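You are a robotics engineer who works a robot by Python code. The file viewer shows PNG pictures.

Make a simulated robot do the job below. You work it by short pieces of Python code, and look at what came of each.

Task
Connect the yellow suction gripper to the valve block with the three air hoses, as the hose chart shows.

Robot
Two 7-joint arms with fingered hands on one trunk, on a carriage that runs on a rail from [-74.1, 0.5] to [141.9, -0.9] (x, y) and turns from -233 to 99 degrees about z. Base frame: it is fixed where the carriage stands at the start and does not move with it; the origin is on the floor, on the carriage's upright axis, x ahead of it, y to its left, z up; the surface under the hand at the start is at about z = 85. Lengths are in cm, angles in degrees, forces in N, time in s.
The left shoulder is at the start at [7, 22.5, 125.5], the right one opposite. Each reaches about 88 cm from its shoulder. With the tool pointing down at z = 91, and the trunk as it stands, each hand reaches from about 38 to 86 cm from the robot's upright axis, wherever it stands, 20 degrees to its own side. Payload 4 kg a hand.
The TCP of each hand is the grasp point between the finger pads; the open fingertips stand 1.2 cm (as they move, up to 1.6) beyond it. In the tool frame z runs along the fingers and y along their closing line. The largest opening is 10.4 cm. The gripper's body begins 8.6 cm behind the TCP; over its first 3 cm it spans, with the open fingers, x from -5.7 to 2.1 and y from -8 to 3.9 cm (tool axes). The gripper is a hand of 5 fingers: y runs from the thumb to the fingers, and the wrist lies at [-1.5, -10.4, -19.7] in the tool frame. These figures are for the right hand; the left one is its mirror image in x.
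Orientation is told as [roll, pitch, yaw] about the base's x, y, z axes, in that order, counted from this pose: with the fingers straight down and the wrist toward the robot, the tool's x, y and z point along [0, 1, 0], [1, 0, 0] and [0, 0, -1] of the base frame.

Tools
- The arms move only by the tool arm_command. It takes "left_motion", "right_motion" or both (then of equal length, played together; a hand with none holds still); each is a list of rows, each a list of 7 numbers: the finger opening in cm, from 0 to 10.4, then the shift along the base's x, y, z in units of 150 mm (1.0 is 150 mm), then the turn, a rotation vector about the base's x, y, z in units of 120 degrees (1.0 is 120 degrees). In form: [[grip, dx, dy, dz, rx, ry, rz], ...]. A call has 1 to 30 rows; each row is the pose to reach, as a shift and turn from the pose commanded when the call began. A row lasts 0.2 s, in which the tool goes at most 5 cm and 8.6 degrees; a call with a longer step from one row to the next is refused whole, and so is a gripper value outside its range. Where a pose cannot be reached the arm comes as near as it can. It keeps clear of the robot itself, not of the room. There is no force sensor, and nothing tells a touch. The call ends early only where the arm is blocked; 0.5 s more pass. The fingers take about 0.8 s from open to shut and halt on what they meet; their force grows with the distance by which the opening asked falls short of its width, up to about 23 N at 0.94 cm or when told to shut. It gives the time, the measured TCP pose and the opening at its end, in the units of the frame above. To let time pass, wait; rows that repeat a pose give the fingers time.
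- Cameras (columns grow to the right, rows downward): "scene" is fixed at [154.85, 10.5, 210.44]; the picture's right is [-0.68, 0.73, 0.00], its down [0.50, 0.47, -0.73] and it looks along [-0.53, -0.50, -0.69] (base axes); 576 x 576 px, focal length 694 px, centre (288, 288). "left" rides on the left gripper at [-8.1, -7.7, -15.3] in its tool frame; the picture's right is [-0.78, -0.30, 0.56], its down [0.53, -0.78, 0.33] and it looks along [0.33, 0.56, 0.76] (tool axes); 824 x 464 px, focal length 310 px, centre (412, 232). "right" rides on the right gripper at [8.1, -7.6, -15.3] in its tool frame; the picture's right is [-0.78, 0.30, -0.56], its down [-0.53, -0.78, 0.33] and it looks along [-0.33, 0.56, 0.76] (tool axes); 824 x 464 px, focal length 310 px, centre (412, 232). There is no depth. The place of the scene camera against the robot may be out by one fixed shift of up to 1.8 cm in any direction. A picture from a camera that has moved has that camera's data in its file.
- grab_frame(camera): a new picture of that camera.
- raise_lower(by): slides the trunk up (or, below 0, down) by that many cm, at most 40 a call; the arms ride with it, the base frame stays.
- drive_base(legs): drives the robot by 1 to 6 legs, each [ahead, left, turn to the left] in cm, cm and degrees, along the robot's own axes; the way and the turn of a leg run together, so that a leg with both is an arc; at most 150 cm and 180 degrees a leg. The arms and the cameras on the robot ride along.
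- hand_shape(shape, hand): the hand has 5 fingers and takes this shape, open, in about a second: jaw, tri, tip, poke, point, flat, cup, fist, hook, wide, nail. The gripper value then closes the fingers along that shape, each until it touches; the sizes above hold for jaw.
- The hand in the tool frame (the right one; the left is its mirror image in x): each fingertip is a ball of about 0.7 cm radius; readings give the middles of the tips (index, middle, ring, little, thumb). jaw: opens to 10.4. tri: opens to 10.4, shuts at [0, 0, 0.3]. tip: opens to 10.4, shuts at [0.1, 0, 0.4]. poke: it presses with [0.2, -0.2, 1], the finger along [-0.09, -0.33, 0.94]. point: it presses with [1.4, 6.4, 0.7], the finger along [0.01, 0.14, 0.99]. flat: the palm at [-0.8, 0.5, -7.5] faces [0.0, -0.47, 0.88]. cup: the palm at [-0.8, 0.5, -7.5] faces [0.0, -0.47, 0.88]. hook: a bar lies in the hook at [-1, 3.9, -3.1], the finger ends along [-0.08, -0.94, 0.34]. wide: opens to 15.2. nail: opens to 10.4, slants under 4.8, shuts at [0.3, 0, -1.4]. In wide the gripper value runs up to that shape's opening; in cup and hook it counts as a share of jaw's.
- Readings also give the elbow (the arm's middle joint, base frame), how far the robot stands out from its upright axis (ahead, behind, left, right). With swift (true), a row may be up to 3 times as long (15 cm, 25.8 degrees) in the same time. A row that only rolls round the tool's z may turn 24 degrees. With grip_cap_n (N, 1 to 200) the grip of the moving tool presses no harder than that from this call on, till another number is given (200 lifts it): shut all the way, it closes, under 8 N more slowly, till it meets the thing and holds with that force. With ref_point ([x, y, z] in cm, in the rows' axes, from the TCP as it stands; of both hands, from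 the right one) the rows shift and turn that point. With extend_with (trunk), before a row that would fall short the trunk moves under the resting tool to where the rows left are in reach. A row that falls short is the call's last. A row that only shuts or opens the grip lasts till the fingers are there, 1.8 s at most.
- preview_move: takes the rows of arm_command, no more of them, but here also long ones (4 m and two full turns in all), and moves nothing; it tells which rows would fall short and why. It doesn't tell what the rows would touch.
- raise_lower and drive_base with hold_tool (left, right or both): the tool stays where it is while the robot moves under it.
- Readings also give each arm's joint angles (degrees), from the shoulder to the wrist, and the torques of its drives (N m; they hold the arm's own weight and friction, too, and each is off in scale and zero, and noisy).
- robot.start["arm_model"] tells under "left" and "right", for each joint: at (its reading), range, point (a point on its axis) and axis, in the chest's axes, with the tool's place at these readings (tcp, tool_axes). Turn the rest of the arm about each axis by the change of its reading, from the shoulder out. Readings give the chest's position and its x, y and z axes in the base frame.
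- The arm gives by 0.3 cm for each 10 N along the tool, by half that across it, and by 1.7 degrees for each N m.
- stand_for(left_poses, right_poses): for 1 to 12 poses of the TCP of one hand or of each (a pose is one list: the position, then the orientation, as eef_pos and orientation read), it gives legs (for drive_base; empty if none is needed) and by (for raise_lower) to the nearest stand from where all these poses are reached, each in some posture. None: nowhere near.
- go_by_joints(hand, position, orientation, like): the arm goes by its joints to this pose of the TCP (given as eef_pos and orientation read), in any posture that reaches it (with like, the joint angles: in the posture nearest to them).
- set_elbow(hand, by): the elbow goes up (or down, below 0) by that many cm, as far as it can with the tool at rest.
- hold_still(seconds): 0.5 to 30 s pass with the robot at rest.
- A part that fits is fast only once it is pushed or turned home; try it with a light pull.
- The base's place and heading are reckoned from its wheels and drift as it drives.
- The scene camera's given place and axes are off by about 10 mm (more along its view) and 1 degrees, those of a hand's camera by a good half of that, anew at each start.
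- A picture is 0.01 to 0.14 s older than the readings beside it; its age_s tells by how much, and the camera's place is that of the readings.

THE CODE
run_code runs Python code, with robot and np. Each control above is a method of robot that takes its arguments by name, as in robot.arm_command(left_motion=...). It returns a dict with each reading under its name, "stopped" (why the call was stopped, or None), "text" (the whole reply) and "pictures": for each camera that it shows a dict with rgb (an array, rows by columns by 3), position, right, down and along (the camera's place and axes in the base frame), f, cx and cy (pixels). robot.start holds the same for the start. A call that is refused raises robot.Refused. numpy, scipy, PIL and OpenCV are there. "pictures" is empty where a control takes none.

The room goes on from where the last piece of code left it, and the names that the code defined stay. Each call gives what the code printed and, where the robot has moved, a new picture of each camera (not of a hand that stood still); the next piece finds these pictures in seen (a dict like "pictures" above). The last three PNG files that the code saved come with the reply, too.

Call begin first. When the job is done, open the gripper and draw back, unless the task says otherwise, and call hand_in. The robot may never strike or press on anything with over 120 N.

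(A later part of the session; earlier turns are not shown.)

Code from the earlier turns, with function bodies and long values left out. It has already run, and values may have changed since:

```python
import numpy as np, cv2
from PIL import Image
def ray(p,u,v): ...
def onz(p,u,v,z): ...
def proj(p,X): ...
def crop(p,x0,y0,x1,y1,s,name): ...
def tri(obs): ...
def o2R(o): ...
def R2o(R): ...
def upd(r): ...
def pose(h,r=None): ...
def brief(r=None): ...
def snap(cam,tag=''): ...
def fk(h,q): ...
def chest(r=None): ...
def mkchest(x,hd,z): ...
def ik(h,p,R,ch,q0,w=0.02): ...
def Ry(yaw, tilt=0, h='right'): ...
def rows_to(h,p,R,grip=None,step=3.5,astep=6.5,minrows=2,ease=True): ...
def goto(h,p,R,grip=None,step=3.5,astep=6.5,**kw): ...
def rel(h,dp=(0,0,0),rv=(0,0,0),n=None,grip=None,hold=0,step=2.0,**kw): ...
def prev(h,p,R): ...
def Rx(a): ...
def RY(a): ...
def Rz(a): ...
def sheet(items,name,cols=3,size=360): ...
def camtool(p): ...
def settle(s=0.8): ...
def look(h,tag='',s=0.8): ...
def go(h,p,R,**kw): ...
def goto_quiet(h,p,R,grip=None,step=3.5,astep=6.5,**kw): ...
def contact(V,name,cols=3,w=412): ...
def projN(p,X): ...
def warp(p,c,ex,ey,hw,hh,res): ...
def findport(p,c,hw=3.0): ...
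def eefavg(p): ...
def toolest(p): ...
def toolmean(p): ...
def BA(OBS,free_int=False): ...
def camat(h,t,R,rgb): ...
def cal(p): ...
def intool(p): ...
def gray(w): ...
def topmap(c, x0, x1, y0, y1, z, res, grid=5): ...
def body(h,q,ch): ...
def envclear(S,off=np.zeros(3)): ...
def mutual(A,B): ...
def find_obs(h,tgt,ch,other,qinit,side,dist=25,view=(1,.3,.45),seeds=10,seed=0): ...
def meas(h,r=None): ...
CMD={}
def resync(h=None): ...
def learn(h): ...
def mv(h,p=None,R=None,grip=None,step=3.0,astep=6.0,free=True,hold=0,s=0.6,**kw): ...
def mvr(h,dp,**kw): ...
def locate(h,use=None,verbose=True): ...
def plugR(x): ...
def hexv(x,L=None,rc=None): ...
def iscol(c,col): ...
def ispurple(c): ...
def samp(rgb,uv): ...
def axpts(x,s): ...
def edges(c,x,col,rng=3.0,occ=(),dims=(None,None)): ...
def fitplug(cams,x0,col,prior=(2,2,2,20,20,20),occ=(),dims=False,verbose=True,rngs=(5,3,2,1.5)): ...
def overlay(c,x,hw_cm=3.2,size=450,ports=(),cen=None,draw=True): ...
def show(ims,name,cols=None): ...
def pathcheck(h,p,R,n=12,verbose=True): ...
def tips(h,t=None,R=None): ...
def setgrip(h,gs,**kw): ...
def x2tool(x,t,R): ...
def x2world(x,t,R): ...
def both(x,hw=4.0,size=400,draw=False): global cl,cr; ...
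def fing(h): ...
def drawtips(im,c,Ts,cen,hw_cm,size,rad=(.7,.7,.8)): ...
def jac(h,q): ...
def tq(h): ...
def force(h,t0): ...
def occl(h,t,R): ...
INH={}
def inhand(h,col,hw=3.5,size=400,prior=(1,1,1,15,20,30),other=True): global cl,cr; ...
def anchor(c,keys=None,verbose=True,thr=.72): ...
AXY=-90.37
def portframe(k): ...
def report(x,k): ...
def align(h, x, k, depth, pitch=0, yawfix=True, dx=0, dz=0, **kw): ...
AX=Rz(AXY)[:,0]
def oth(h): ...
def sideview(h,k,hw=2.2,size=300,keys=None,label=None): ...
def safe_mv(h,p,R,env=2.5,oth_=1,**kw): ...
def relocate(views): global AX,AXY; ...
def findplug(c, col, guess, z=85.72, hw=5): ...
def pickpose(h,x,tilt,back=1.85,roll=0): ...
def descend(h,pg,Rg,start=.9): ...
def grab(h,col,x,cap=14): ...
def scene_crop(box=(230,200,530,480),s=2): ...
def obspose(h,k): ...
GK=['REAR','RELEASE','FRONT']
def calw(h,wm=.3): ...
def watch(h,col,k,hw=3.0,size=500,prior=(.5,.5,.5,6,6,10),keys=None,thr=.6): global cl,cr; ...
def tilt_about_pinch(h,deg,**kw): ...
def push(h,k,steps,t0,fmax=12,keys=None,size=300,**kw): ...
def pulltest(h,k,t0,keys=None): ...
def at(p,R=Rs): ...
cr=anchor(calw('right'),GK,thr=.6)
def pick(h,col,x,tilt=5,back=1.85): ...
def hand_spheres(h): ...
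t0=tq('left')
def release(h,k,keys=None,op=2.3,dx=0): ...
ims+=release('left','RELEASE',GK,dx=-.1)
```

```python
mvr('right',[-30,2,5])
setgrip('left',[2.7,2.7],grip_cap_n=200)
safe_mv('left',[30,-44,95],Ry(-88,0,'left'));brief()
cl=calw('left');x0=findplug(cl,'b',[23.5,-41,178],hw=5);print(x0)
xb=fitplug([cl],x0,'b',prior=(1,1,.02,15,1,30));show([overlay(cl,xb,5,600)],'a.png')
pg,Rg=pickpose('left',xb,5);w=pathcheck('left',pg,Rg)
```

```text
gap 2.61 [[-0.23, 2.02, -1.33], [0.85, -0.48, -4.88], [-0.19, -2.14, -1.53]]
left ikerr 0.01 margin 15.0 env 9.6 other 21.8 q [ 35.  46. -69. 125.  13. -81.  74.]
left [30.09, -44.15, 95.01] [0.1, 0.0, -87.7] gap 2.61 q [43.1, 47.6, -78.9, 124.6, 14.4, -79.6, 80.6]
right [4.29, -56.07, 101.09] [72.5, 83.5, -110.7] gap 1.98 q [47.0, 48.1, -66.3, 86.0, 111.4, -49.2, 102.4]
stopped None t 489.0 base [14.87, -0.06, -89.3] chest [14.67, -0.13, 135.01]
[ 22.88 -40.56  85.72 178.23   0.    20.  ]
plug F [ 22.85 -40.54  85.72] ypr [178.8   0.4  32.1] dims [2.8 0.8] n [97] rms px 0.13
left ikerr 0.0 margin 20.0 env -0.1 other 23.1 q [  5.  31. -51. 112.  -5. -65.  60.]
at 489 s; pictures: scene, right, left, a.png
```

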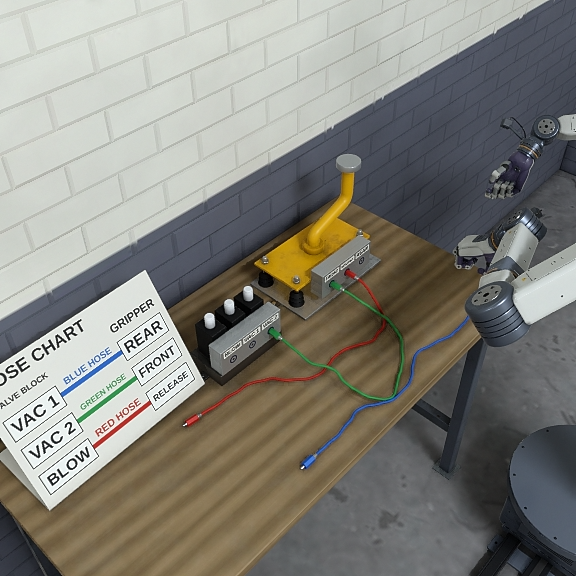

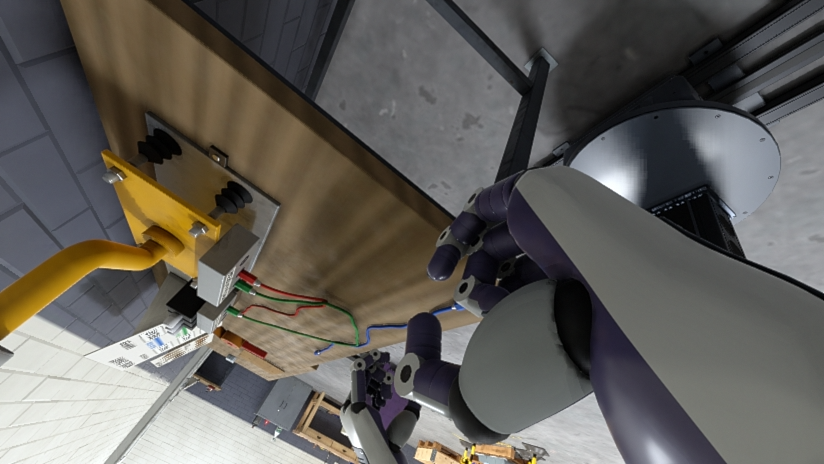

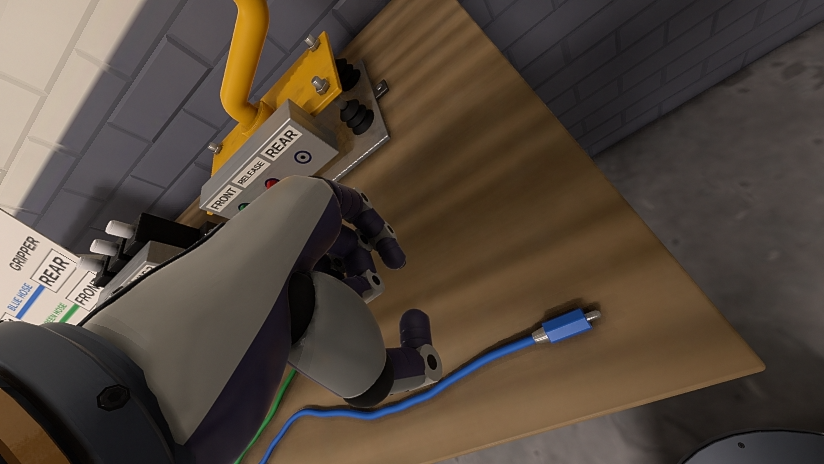

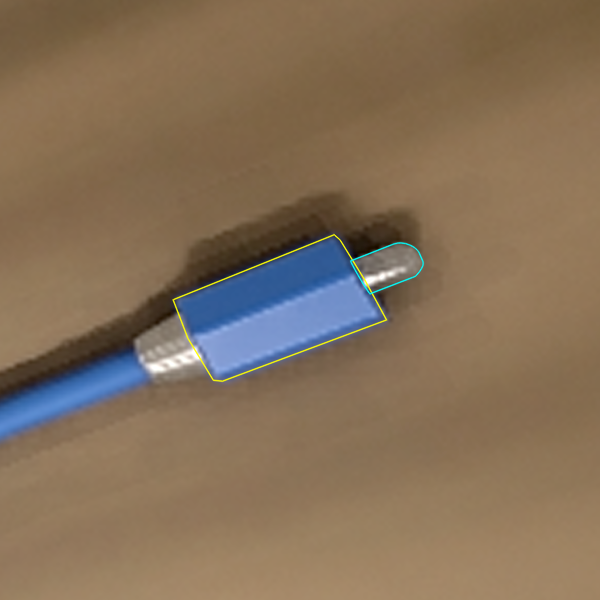

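```python
ims=pick('left','b',xb,back=1.9)
t,R=meas('left');c=calw('left');show([ims[0],overlay(c,x2world(INH['left'],c['t'],c['R']),4,400)],'a.png')
```

```text
left ikerr 0.0 margin 19.0 env 2.9 other 23.3 q [  6.  32. -50. 117.  -3. -70.  59.]
plug F [ 22.76 -40.63  85.71] ypr [177.8  -3.1  28.5] dims [2.8 0.8] n [96] rms px 0.2
   base [array([0.2, 0.6, 1.1]), array([0.3, 0.5, 1.2]), array([0., 0., 0.])]
   0.1 F [0.1 0.3 0.2] tips z [85.75 85.96]
   -0.03 F [1.3 1.1 3.2] tips z [85.73 85.77]
gap 1.13 [[-0.34, 1.23, -1.42], [0.87, -0.39, -5.64], [-0.27, -1.36, -1.45]]
gap 1.11 [[-0.34, 1.23, -1.42], [0.79, -0.23, -5.71], [-0.27, -1.36, -1.45]] dev [ 0.02  0.11 -0.03]
gap 0.88 [[-0.4, 1.01, -1.3], [0.84, -0.23, -5.76], [-0.2, -1.42, -1.5]]
plug F [ 22.71 -40.13  88.36] ypr [171.7  -8.5  49.6] dims [2.8 0.8] n [62, 17] rms px 0.31
  in tool [  -2.33   -0.44   -1.57 -173.78    3.4  -130.85]
at 505 s; pictures: scene, left, a.png
```

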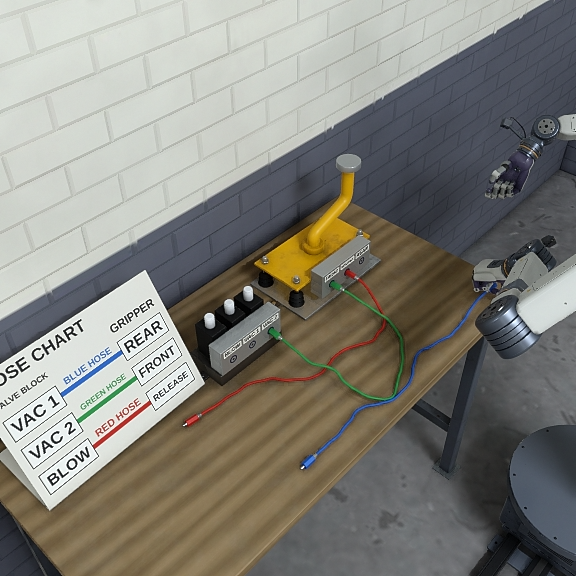

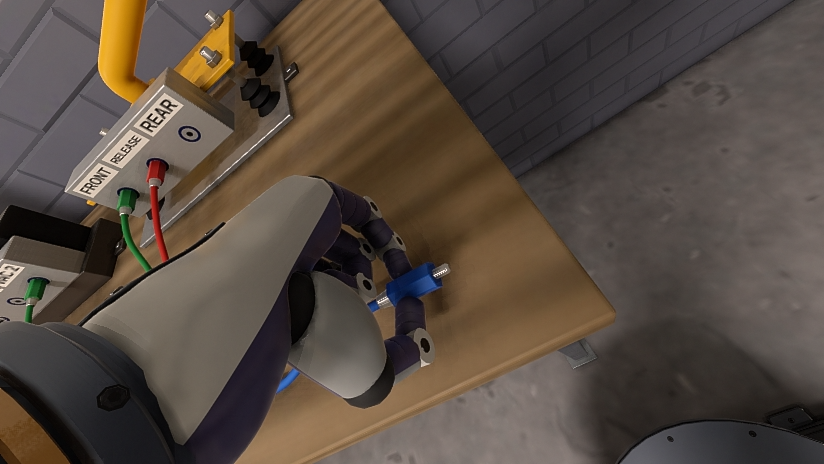

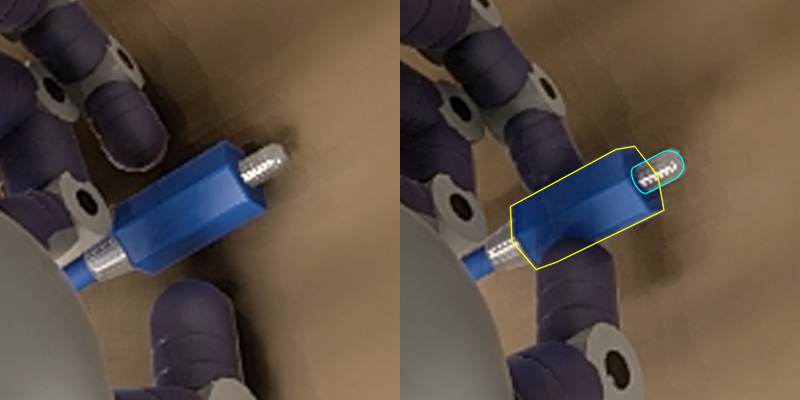

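```python
ims=[]
def carry(h,path):
    ims=[]
    for p,R in path:
        w=pathcheck(h,p,R)
        if w[:,0].max()>.3 or w[:,3].min()<1 or w[2:,2].min()<1: print('NOT MOVED');break
        mv(h,p,R,step=1.2,astep=3.5);fing(h);ims.append(scene_crop((130,220,530,500),1.5))
    return ims
ims=carry('left',[([26,-48,91],Ry(-72,5,'left')),([32,-56,93],Ry(-42,5,'left'))]);show(ims,'a.png',2)
```

```text
left ikerr 0.0 margin 28.0 env 2.7 other 16.6 q [ 11.  20. -41. 111.  -7. -84.  62.]
gap 0.88 [[-0.4, 1.01, -1.3], [0.84, -0.23, -5.76], [-0.22, -1.48, -1.44]] dev [-0.01  0.06 -0.05]
left ikerr 0.0 margin 21.0 env 6.8 other 14.6 q [ 19.   7. -27.  96. -20. -94.  71.]
gap 0.83 [[-0.3, 1.12, -1.28], [0.84, -0.23, -5.76], [-0.34, -1.34, -1.59]] dev [ 0.02 -0.01 -0.04]
at 510 s; pictures: scene, left, a.png
```

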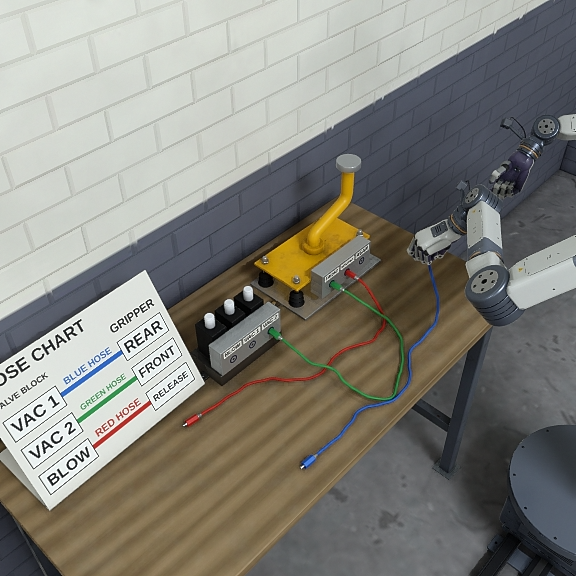

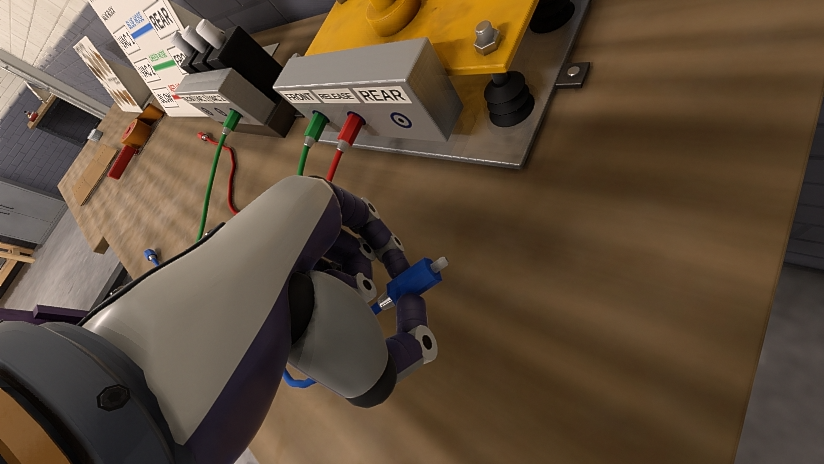

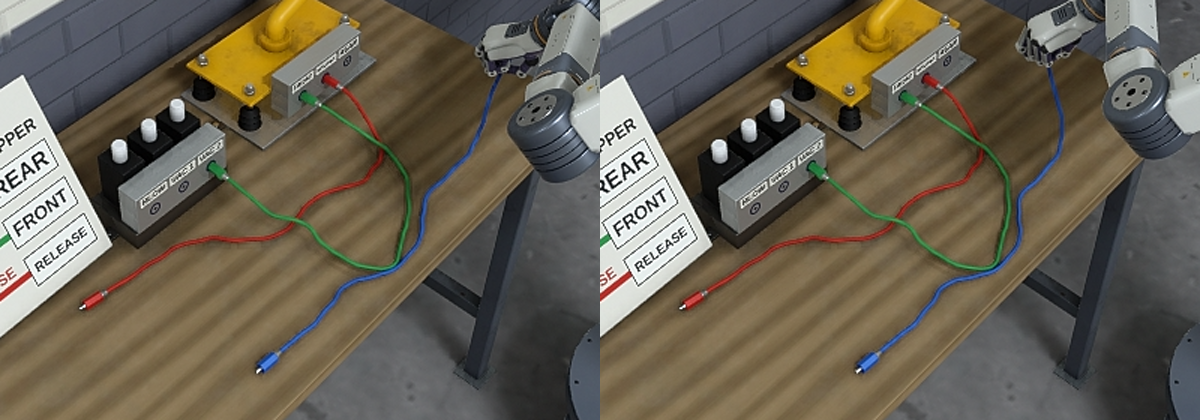

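```python
ims=carry('left',[([38,-60,92],Ry(-17,5,'left')),([41.5,-61.5,90],Ry(2,5,'left'))]);show(ims,'b.png',2)
po,Ro=obspose('right','REAR');safe_mv('right',po+[-1,1.5,0],Ro)
x,ims=watch('left','b','REAR',keys=['REAR']);show(ims,'a.png')
```

```text
left ikerr 0.0 margin 19.0 env 6.2 other 16.4 q [ 60.  29. -84.  80.  33. -96. 129.]
gap 0.84 [[-0.43, 1.03, -1.38], [0.84, -0.23, -5.76], [-0.28, -1.27, -1.66]] dev [-0.04 -0.04 -0.02]
left ikerr 0.0 margin 17.0 env 5.7 other 20.4 q [ 60.  24. -83.  64.  38. -97. 137.]
gap 0.82 [[-0.43, 1.03, -1.38], [0.84, -0.23, -5.76], [-0.35, -1.3, -1.54]] dev [0.05 0.07 0.03]
right ikerr 0.0 margin 34.0 env 4.9 other 3.5 q [ 42.  11. -59.  67.  80. -48. 118.]
  anchor right ['REAR'] [ 0.01  0.02  0.01  0.   -0.    0.  ] res 0.0
plug F [ 41.62 -63.54  91.3 ] ypr [-88.9  -6.   47.3] dims [2.8 0.8] n [56, 19] rms px 0.45
  in tool [  -2.2     0.04   -1.11 -179.25    0.91 -132.68]
  tip (depth,dx,dz) [-4.76  0.15  0.05] face [-5.73  0.12 -0.05] yaw err 1.5 pitch -6.0
at 519 s; pictures: scene, right, left, b.png, a.png
```

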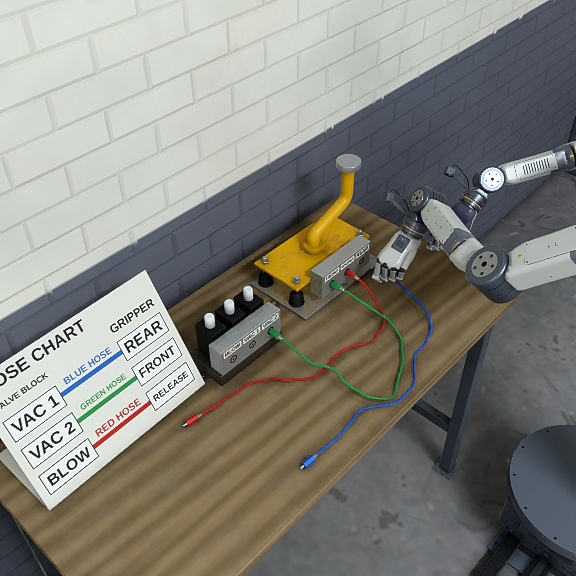

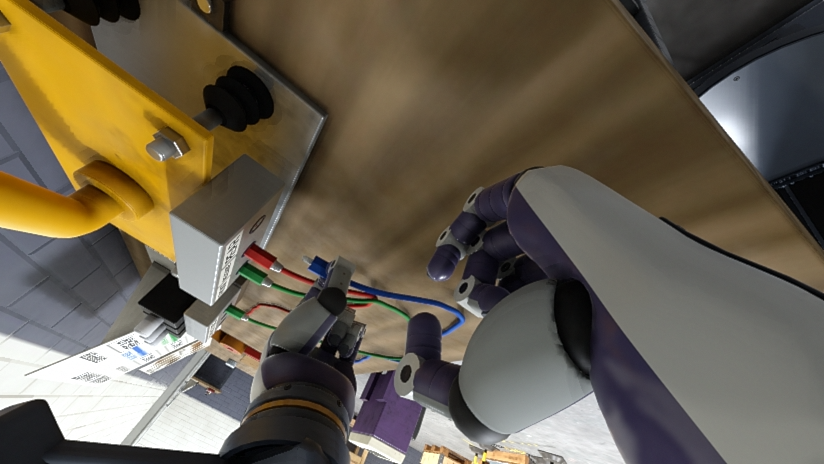

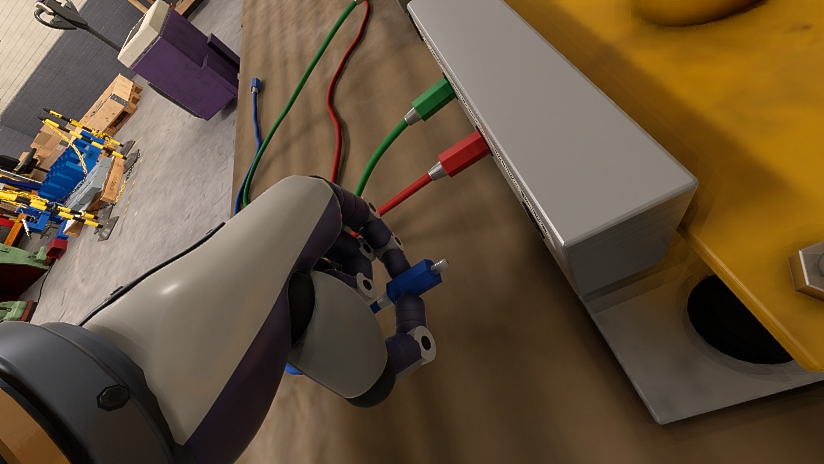

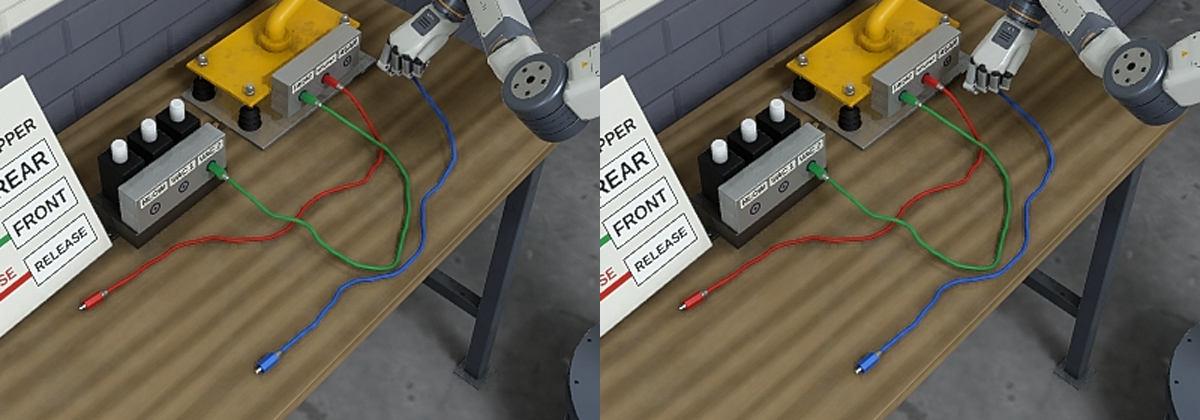

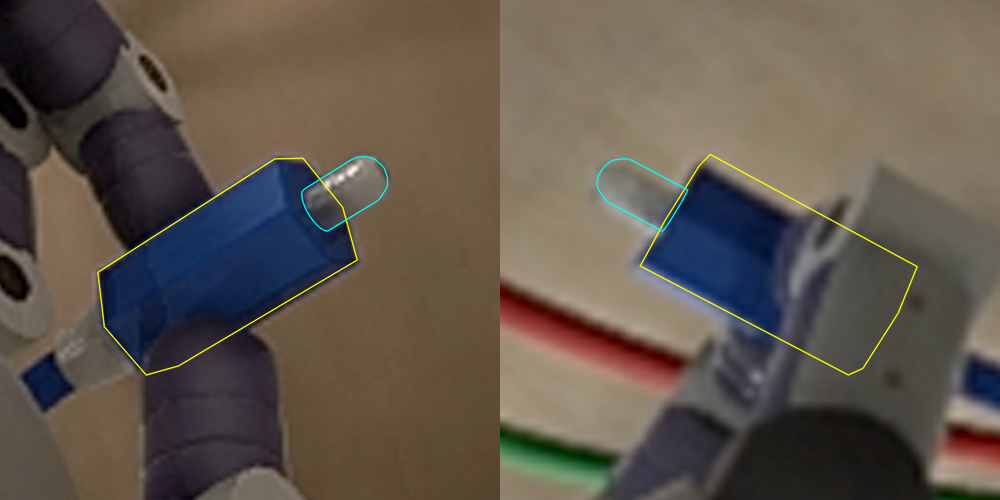

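```python
def iscol(c,col):
    c=np.asarray(c,float)+3;R_,G_,B_=c[...,0],c[...,1],c[...,2]
    if col=='g': return (G_>1.22*R_)&(G_>1.18*B_)
    if col=='r': return (R_>1.8*G_)&(R_>1.75*B_)
    return (B_>1.35*R_)&(B_>1.15*G_)&(G_>1.08*R_)
t,R=CMD['left'][:2];print('housing centre',t+R@[-8.7,-8.6,-16.7],proj(cr,t+R@[-8.7,-8.6,-16.7]),'front',t+R@[-10.5,-8.6,-16.7],proj(cr,t+R@[-10.5,-8.6,-16.7]))
setgrip('left',[0,0],grip_cap_n=21)
x,ims=watch('left','b','REAR',keys=['REAR'])
align('left',x,'REAR',-2.0,pitch=None,yawfix=False,step=.6)
x,i2=watch('left','b','REAR',keys=['REAR']);show(ims+i2,'a.png',2)
sc=snap('scene');crop(sc,310,140,450,300,6,'b.png')
```

```text
housing centre [ 33.16 -68.99 107.4 ] [ -5.67 440.58] front [ 33.22 -70.78 107.56] [-67.41 422.03]
gap 0.81 [[-0.34, 1.01, -1.35], [0.84, -0.23, -5.76], [-0.35, -1.3, -1.54]]
  anchor right ['REAR'] [ 0.    0.01 -0.    0.    0.    0.  ] res 0.0
plug F [ 41.5  -63.57  91.37] ypr [-90.4  -6.   48. ] dims [2.8 0.8] n [61, 20] rms px 0.33
  in tool [  -2.23   -0.09   -1.17 -177.73    1.   -132.16]
  tip (depth,dx,dz) [-4.74  0.    0.12] face [-5.7   0.    0.02] yaw err -0.0 pitch -6.0
  move [-0.02 -2.74 -0.12] to [ 41.49 -64.23  89.89] [-5.  0.  2.]
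  anchor right ['REAR'] [-0.01  0.01 -0.02  0.    0.01  0.  ] res 0.0
plug F [ 41.42 -66.31  91.27] ypr [-90.8  -6.2  47.4] dims [2.8 0.8] n [61, 30] rms px 0.46
  in tool [  -2.24   -0.12   -1.2  -177.4     1.15 -132.8 ]
  tip (depth,dx,dz) [-1.99 -0.06  0.02] face [-2.96 -0.05 -0.08] yaw err -0.4 pitch -6.2
at 522 s; pictures: scene, left, a.png, b.png
```

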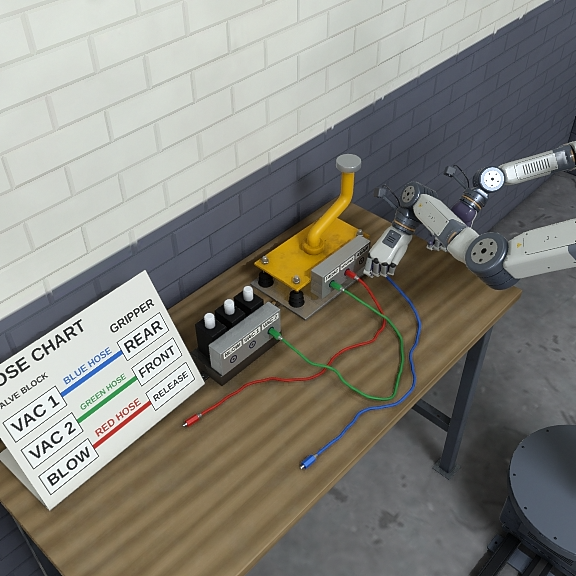

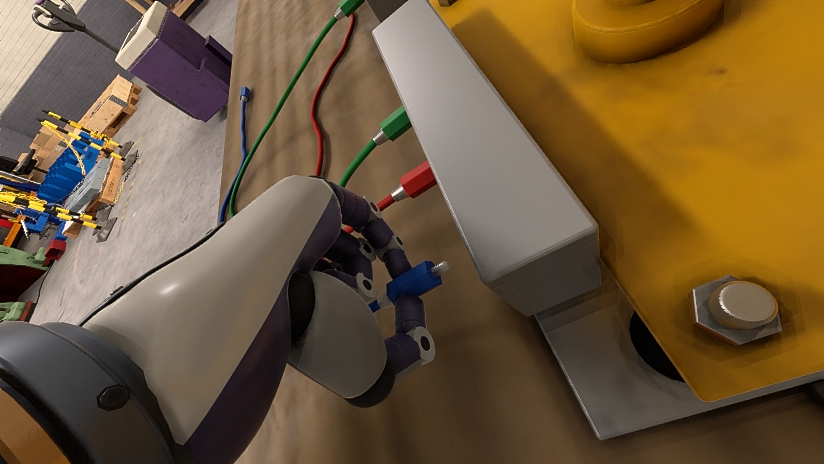

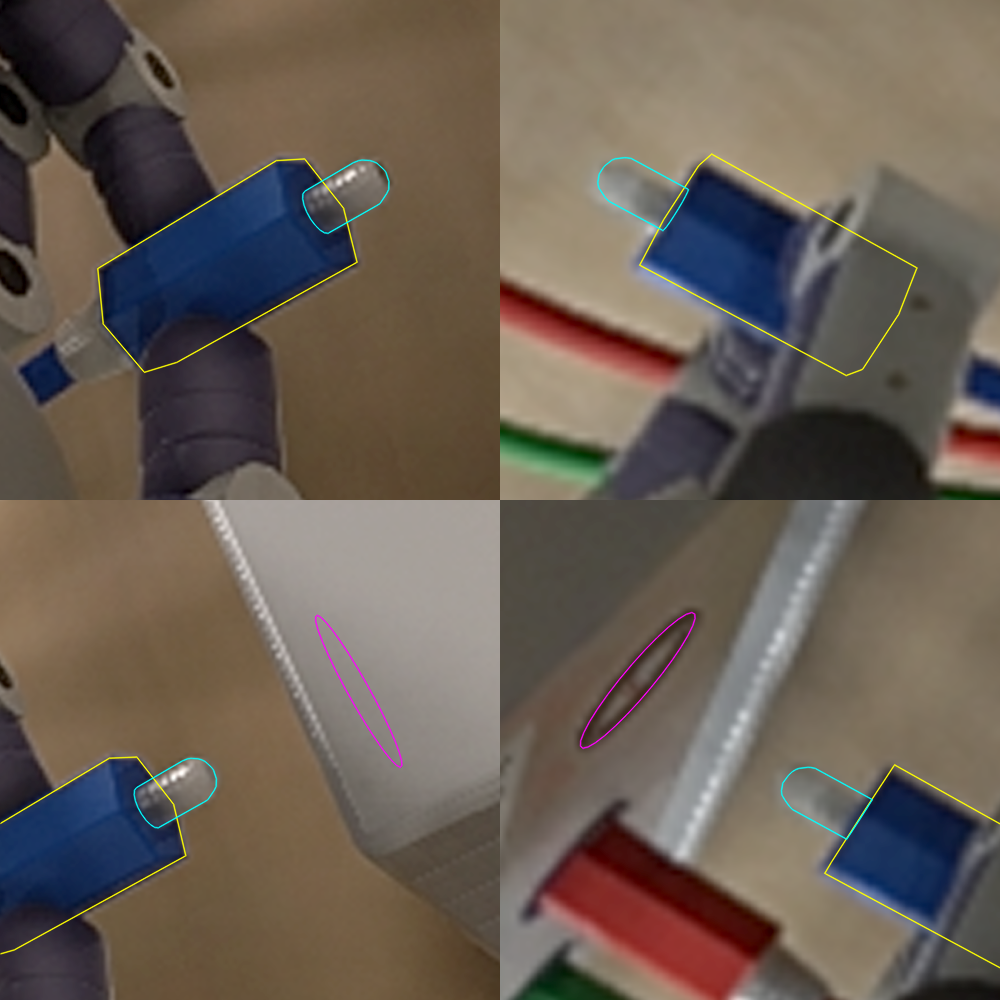

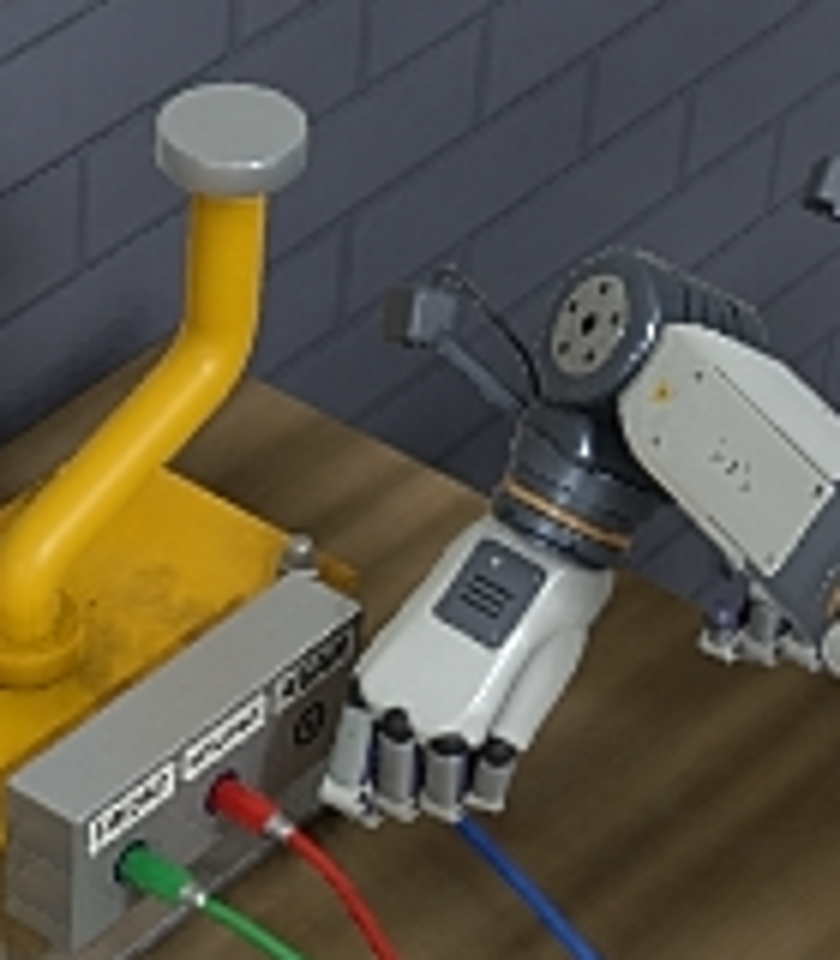

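```python
mvr('left',Rz(AXY)@[1.5,.03,-.04],step=.6);t0=tq('left')
ims=[sideview('left','REAR',label='0',keys=['REAR'],size=400)[0]]
ims+=push('left','REAR',[.4,.25,.15,.12,.12],t0,fmax=1.8,keys=['REAR'],size=400);show(ims,'a.png',3)
```

```text
[0.4 0.  0. ] F [-0.9  1.5  1. ] dev [ 0.02 -0.02 -0.11] tips [[-0.34, 1.01, -1.35], [-0.39, -1.31, -1.53]]
[0.65 0.   0.  ] F [-0.1  2.9 -0.7] dev [-0.01  0.13 -0.15] tips [[-0.34, 1.01, -1.35], [-0.32, -1.29, -1.55]]
at 526 s; pictures: scene, left, a.png
```

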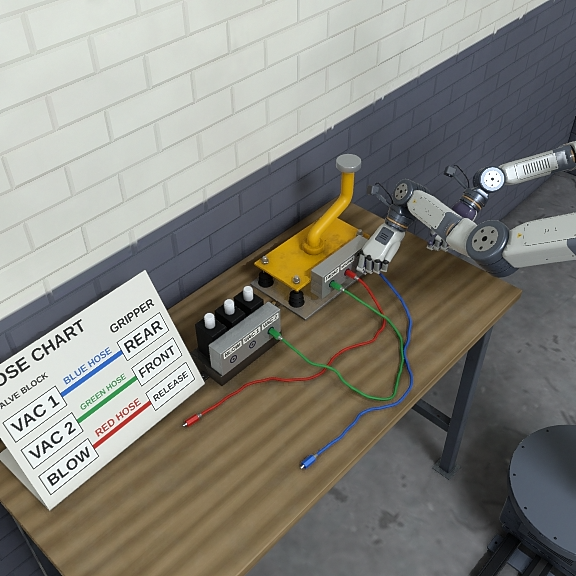

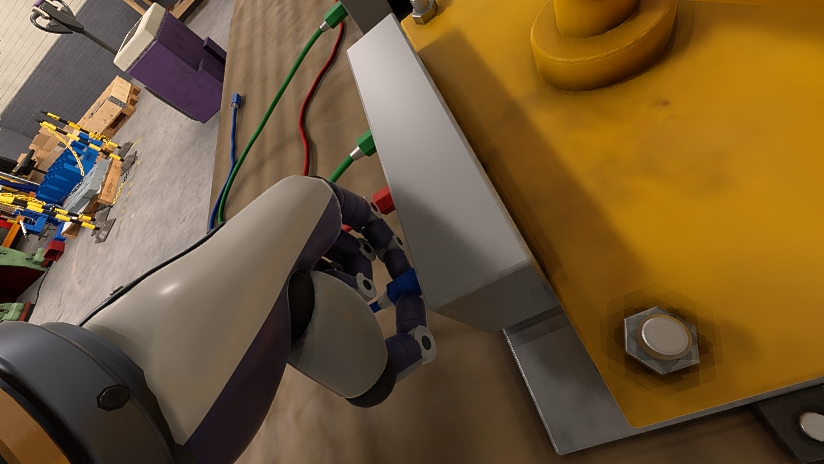

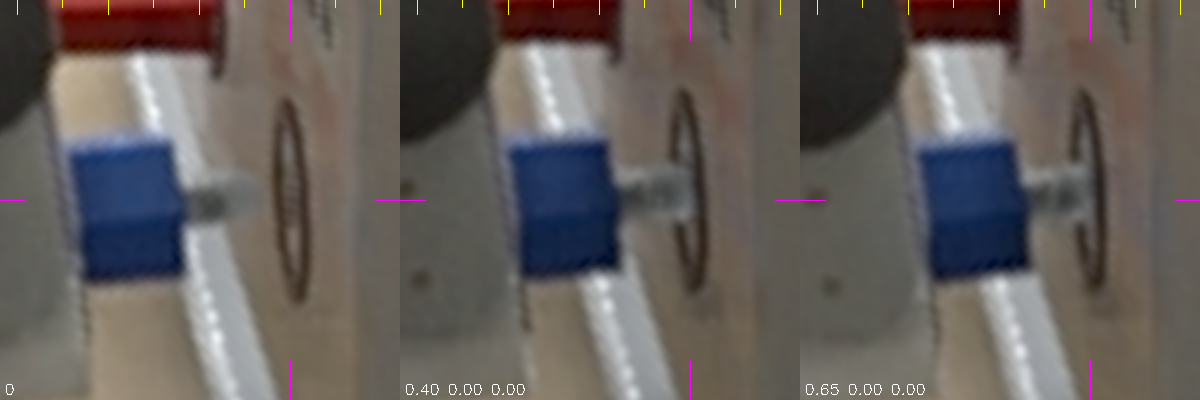

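```python
ANC={}
def sideview(h,k,hw=2.2,size=300,keys=None,label=None,fixed=None):
    c=calw(oth(h),0)
    if ANC.get('key')!=(k,tuple(CMD[oth(h)][0].round(0))): ANC.clear()
    if ANC: c=dict(ANC['c'],rgb=c['rgb'])
    else:
        c=anchor(c,keys,verbose=False,thr=.6)
    P_,Q=portframe(k)
    rs=2*hw/size;im=warp(c,P_-AX*1.0,AX,[0,0,-1],hw,hw,rs)[:size,:size].copy();im=(255*(im/255.)**.7).astype(np.uint8)
    u0=int((hw+1.0)/rs);v0=size//2
    for d in np.arange(-3,1.01,.5): cv2.line(im,(int(u0+d/rs),0),(int(u0+d/rs),14 if abs(d-round(d))<.1 else 7),(255,255,0),1)
    cv2.line(im,(u0,0),(u0,40),(255,0,255),1);cv2.line(im,(u0,size-40),(u0,size),(255,0,255),1);cv2.line(im,(size-25,v0),(size,v0),(255,0,255),1);cv2.line(im,(0,v0),(25,v0),(255,0,255),1)
    if label: cv2.putText(im,label,(4,size-6),0,.5,(255,255,255),1)
    return im,c
def freeze(h,k): ANC.clear();ANC.update(key=(k,tuple(CMD[oth(h)][0].round(0))),c=(cl if h=='right' else cr))
freeze('left','REAR')
ims=push('left','REAR',[[0.05,0,.18],[.15,0,.14],.25,.25,.2,.2,.2,.15,.15,.12],t0,fmax=13.5);show(ims,'a.png',4)
```

```text
[0.05 0.   0.18] F [-0.4  3.3 -0.8] dev [ 0.11  0.09 -0.27] tips [[-0.34, 1.01, -1.35], [-0.32, -1.29, -1.55]]
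[0.2  0.   0.32] F [-0.1  3.6 -1.2] dev [ 0.11  0.18 -0.17] tips [[-0.34, 1.01, -1.35], [-0.32, -1.29, -1.55]]
[0.45 0.   0.32] F [ 0.4  6.2 -0.9] dev [ 0.07  0.28 -0.21] tips [[-0.34, 1.01, -1.35], [-0.2, -1.33, -1.56]]
[0.7  0.   0.32] F [0.5 9.  0.1] dev [ 0.17  0.45 -0.05] tips [[-0.34, 1.01, -1.35], [-0.2, -1.33, -1.56]]
[0.9  0.   0.32] F [ 1.2 11.2 -1. ] dev [ 0.18  0.58 -0.08] tips [[-0.54, 0.91, -1.44], [-0.2, -1.33, -1.56]]
[1.1  0.   0.32] F [ 1.4  9.8 -1.2] dev [ 0.22  0.42 -0.15] tips [[-0.54, 0.91, -1.44], [-0.19, -1.33, -1.49]]
[1.3  0.   0.32] F [-0.7 10.3 -0.2] dev [ 0.03  0.61 -0.13] tips [[-0.23, 0.96, -1.4], [-0.38, -1.26, -1.51]]
[1.45 0.   0.32] F [-1.2 12.7 -0.5] dev [ 0.09  0.63 -0.09] tips [[-0.23, 0.96, -1.4], [-0.38, -1.26, -1.51]]
[1.6  0.   0.32] F [-1.6 15.5 -0.5] dev [ 0.07  0.7  -0.04] tips [[-0.23, 0.96, -1.4], [-0.38, -1.26, -1.51]]
at 535 s; pictures: scene, left, a.png
```

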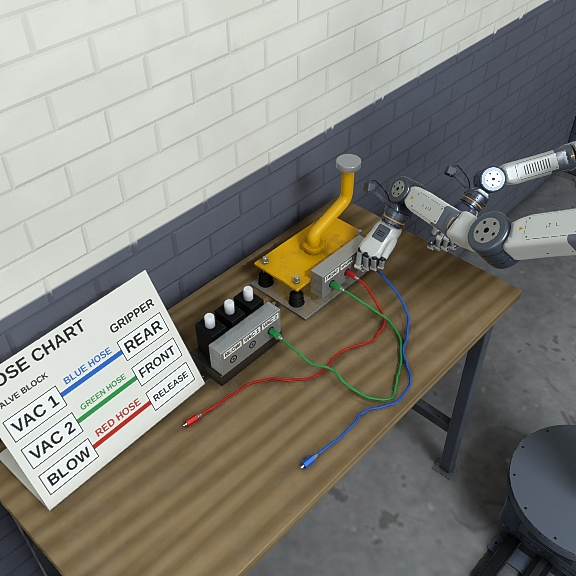

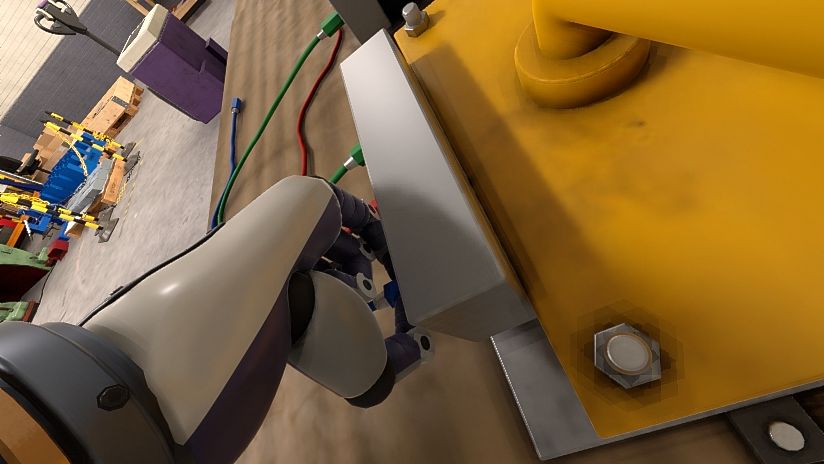

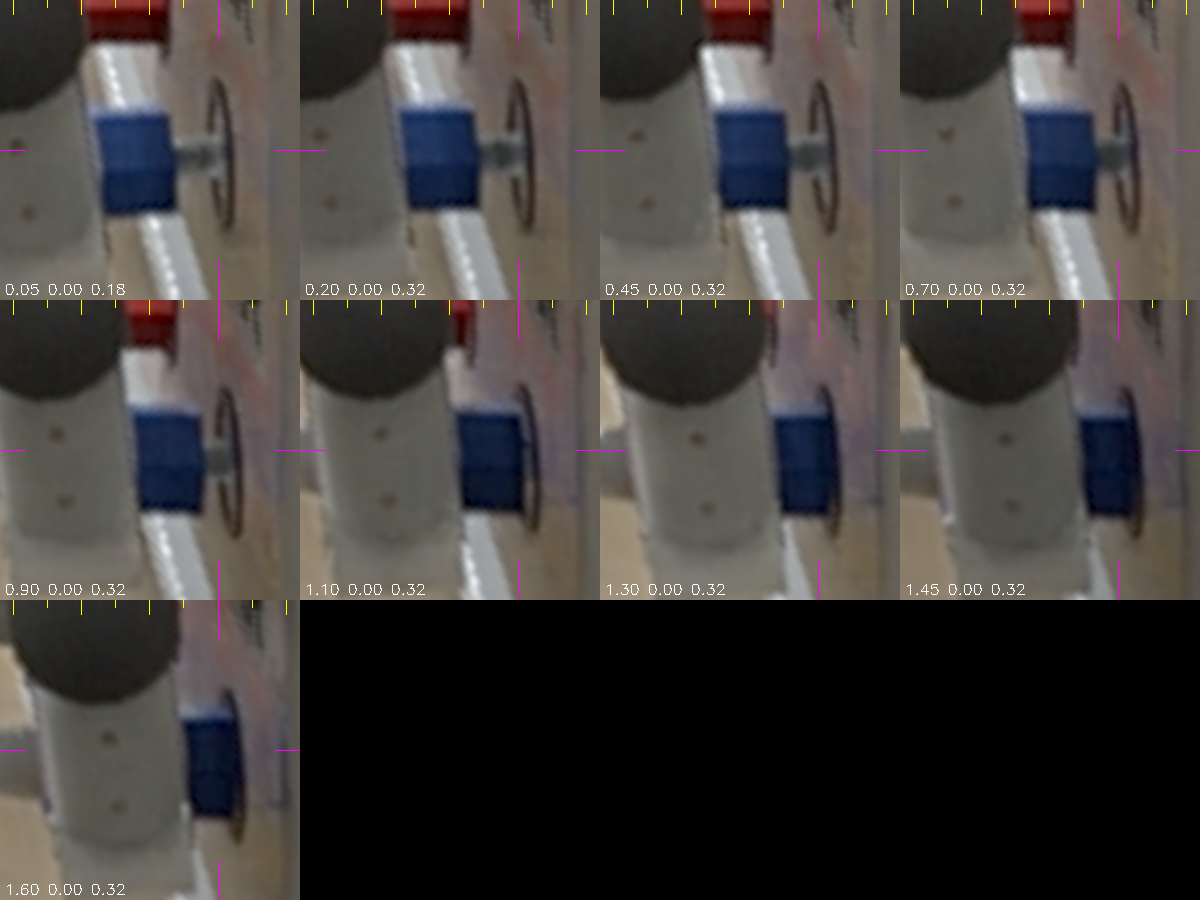

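```python
ims=pulltest('left','REAR',t0);ims+=release('left','REAR',dx=-.1);show(ims,'a.png');ANC.clear()
mvr('left',[0,7,4])
mvr('right',[-24,6,8])
safe_mv('left',[52,-53,102],Rx(-15)@Ry(-75));c=calw('left');Image.fromarray(c['rgb']).save('b.png')
```

```text
[-0.45  0.    0.  ] F [-1.   7.7 -0.4] dev [ 0.06  0.33 -0.05] tips [[-0.23, 0.96, -1.4], [-0.38, -1.26, -1.51]]
[-0.3  0.   0. ] F [-0.1  3.8 -1.4] dev [ 0.    0.17 -0.13] tips [[-0.27, 1.02, -1.37], [-0.38, -1.23, -1.47]]
[-0.2  0.   0. ] F [ 0.6 -0.1 -1.8] dev [-0.07 -0.05 -0.08] tips [[-0.27, 1.02, -1.37], [-0.38, -1.23, -1.47]]
[-0.15  0.    0.  ] F [-0.6 -2.5 -0. ] dev [ 0.01 -0.14 -0.17] tips [[-0.27, 1.02, -1.37], [-0.38, -1.23, -1.47]]
[-0.12  0.    0.  ] F [-0.7 -5.9  0.1] dev [-0.   -0.15 -0.07] tips [[-0.31, 0.93, -1.4], [-0.46, -1.36, -1.52]]
gap 2.3 [[-0.33, 1.79, -1.5], [0.78, -0.42, -4.69], [-0.33, -1.89, -1.47]]
left ikerr 0.0 margin 15.0 env 11.8 other 24.5 q [ 15.  69. -35. 117.  17. -55.  72.]
at 557 s; pictures: scene, right, left, a.png, b.png
```

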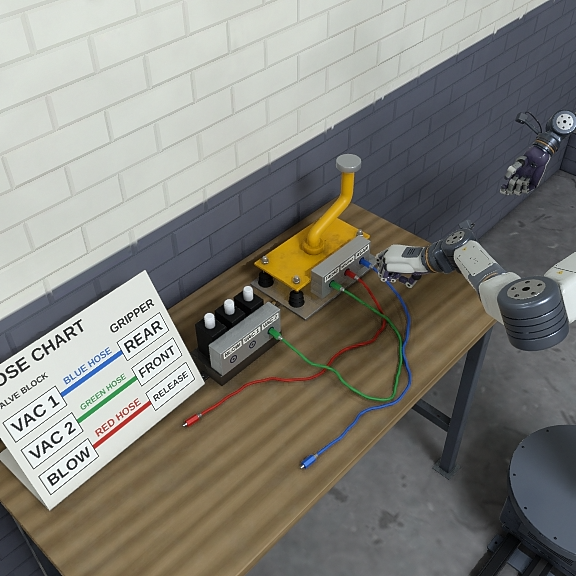

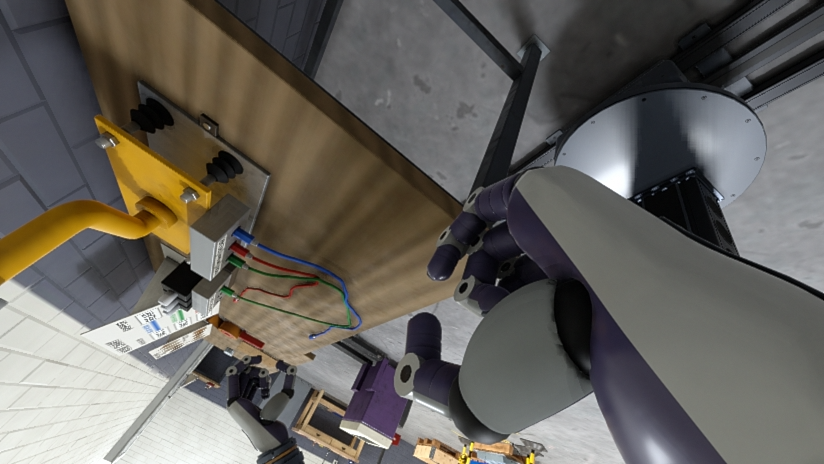

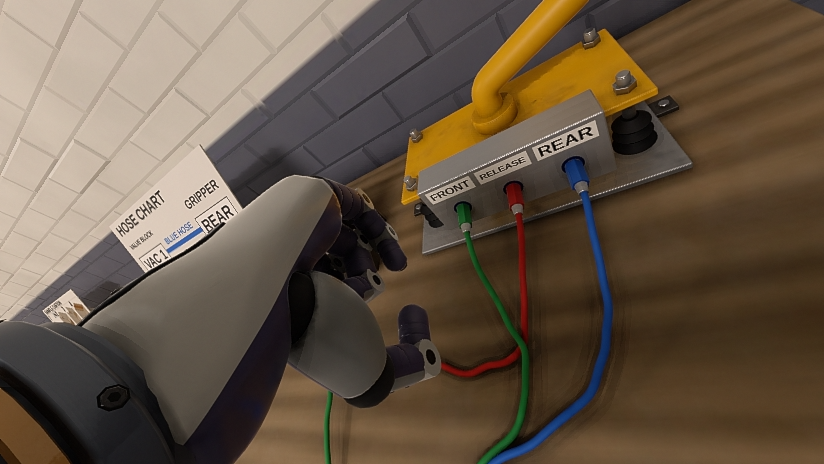

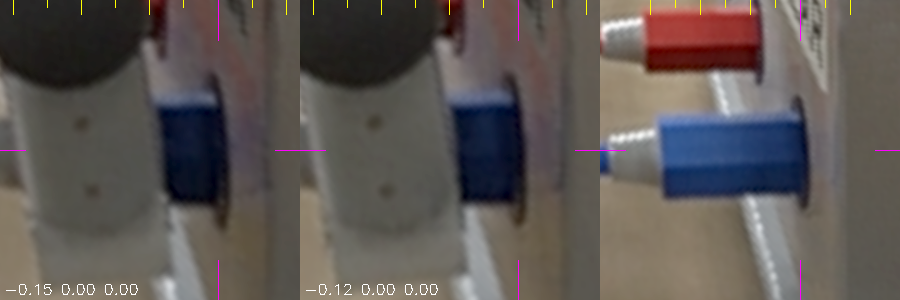

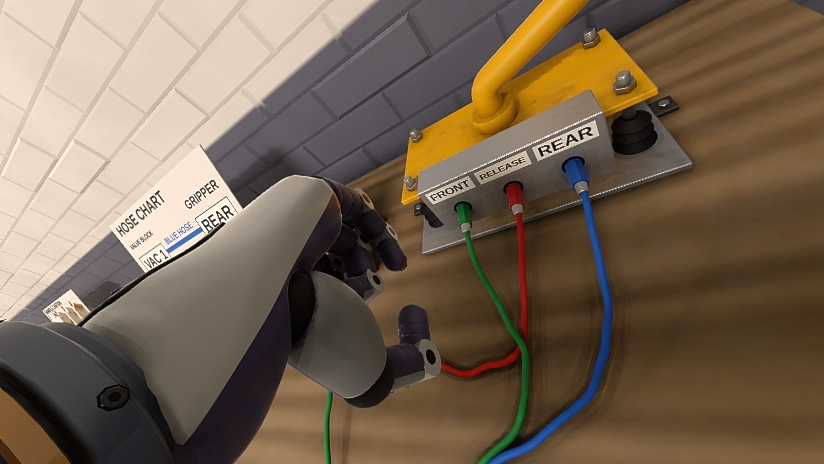

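```python
safe_mv('left',[38,-47,113],Ry(-90));safe_mv('right',[-9,-48,112],Ry(-90))
setgrip('left',[2.0,2.0],grip_cap_n=200);setgrip('right',[2.7,2.7],grip_cap_n=200)
r=upd(robot.drive_base(legs=[[0,96,0]]));settle();resync();brief()
views=[]
for p,R in [([78,-54,102],Rx(-20)@Ry(-90)),([76,-54,102],Ry(-70)),([82,-52,104],Rx(-15)@Ry(-110))]:
    if safe_mv('right',p,R): views.append(locate('right',['VAC1','BLOW']))
relocate(views)
safe_mv('right',[86,-45,95],Ry(-90))
cr=calw('right');x0=findplug(cr,'b',[92,-42,0],hw=5);print(x0)
xb=fitplug([cr],x0,'b',prior=(1,1,.02,15,1,30));show([overlay(cr,xb,5,600)],'a.png')
```

```text
left ikerr 0.0 margin 11.0 env 15.3 other 31.0 q [ 77.  66. -80. 133.  51. -77.  69.]
right ikerr 0.0 margin 12.0 env 21.1 other 25.2 q [ 72.  68. -78. 132.  49. -76.  68.]
gap 2.02 [[-0.31, 1.8, -1.32], [0.82, -0.4, -4.67], [-0.18, -1.75, -1.49]]
gap 2.79 [[0.34, 2.08, -1.45], [-0.88, -0.45, -4.72], [0.3, -2.18, -1.52]]
left [134.54, -47.65, 112.79] [0.2, -0.1, -89.5] gap 2.02 q [76.1, 66.2, -80.6, 133.0, 49.3, -76.8, 69.3]
right [87.56, -48.77, 112.09] [-0.1, 0.0, -89.9] gap 2.79 q [72.0, 68.0, -77.5, 132.2, 48.2, -76.0, 68.3]
stopped None t 573.4 base [110.96, -1.15, -89.0] chest [110.79, -0.72, 135.39]
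right ikerr 0.0 margin 12.0 env 14.1 other 25.9 q [ 10.  70. -35. 120.   9. -45.  67.]
VAC1 0.97 [-0.03  0.    0.04]
BLOW 0.97 [-0.03  0.    0.05]
right ikerr 0.0 margin 25.0 env 12.9 other 31.0 q [ 34.  72. -48. 107.  64. -46.  14.]
VAC1 0.98 [-0.12  0.    0.07]
BLOW 0.98 [-0.13  0.    0.07]
right ikerr 0.0 margin 16.0 env 13.1 other 30.0 q [ 25.  63. -46. 128.  10. -75.  83.]
VAC1 0.97 [-0.04  0.    0.06]
BLOW 0.97 [-0.03  0.    0.06]
shift [-0.01  0.01  0.   -0.02] cost 0.7
{'REAR': [41.4, -69.28, 91.4], 'RELEASE': [47.41, -69.32, 91.39], 'FRONT': [53.41, -69.35, 91.4], 'VAC2': [75.43, -69.51, 91.41], 'VAC1': [81.44, -69.56, 91.4], 'BLOW': [87.46, -69.6, 91.41]} -90.39150155019443
right ikerr 0.0 margin 16.0 env 10.6 other 30.0 q [ 22.  63. -55. 126.  18. -64.  67.]
[ 94.67 -41.95  85.72  -5.17   0.    20.  ]
plug F [ 94.61 -41.73  86.97] ypr [-5.8  4.7 21.4] dims [2.8 0.8] n [110] rms px 0.19
at 582 s; pictures: scene, right, left, a.png
```

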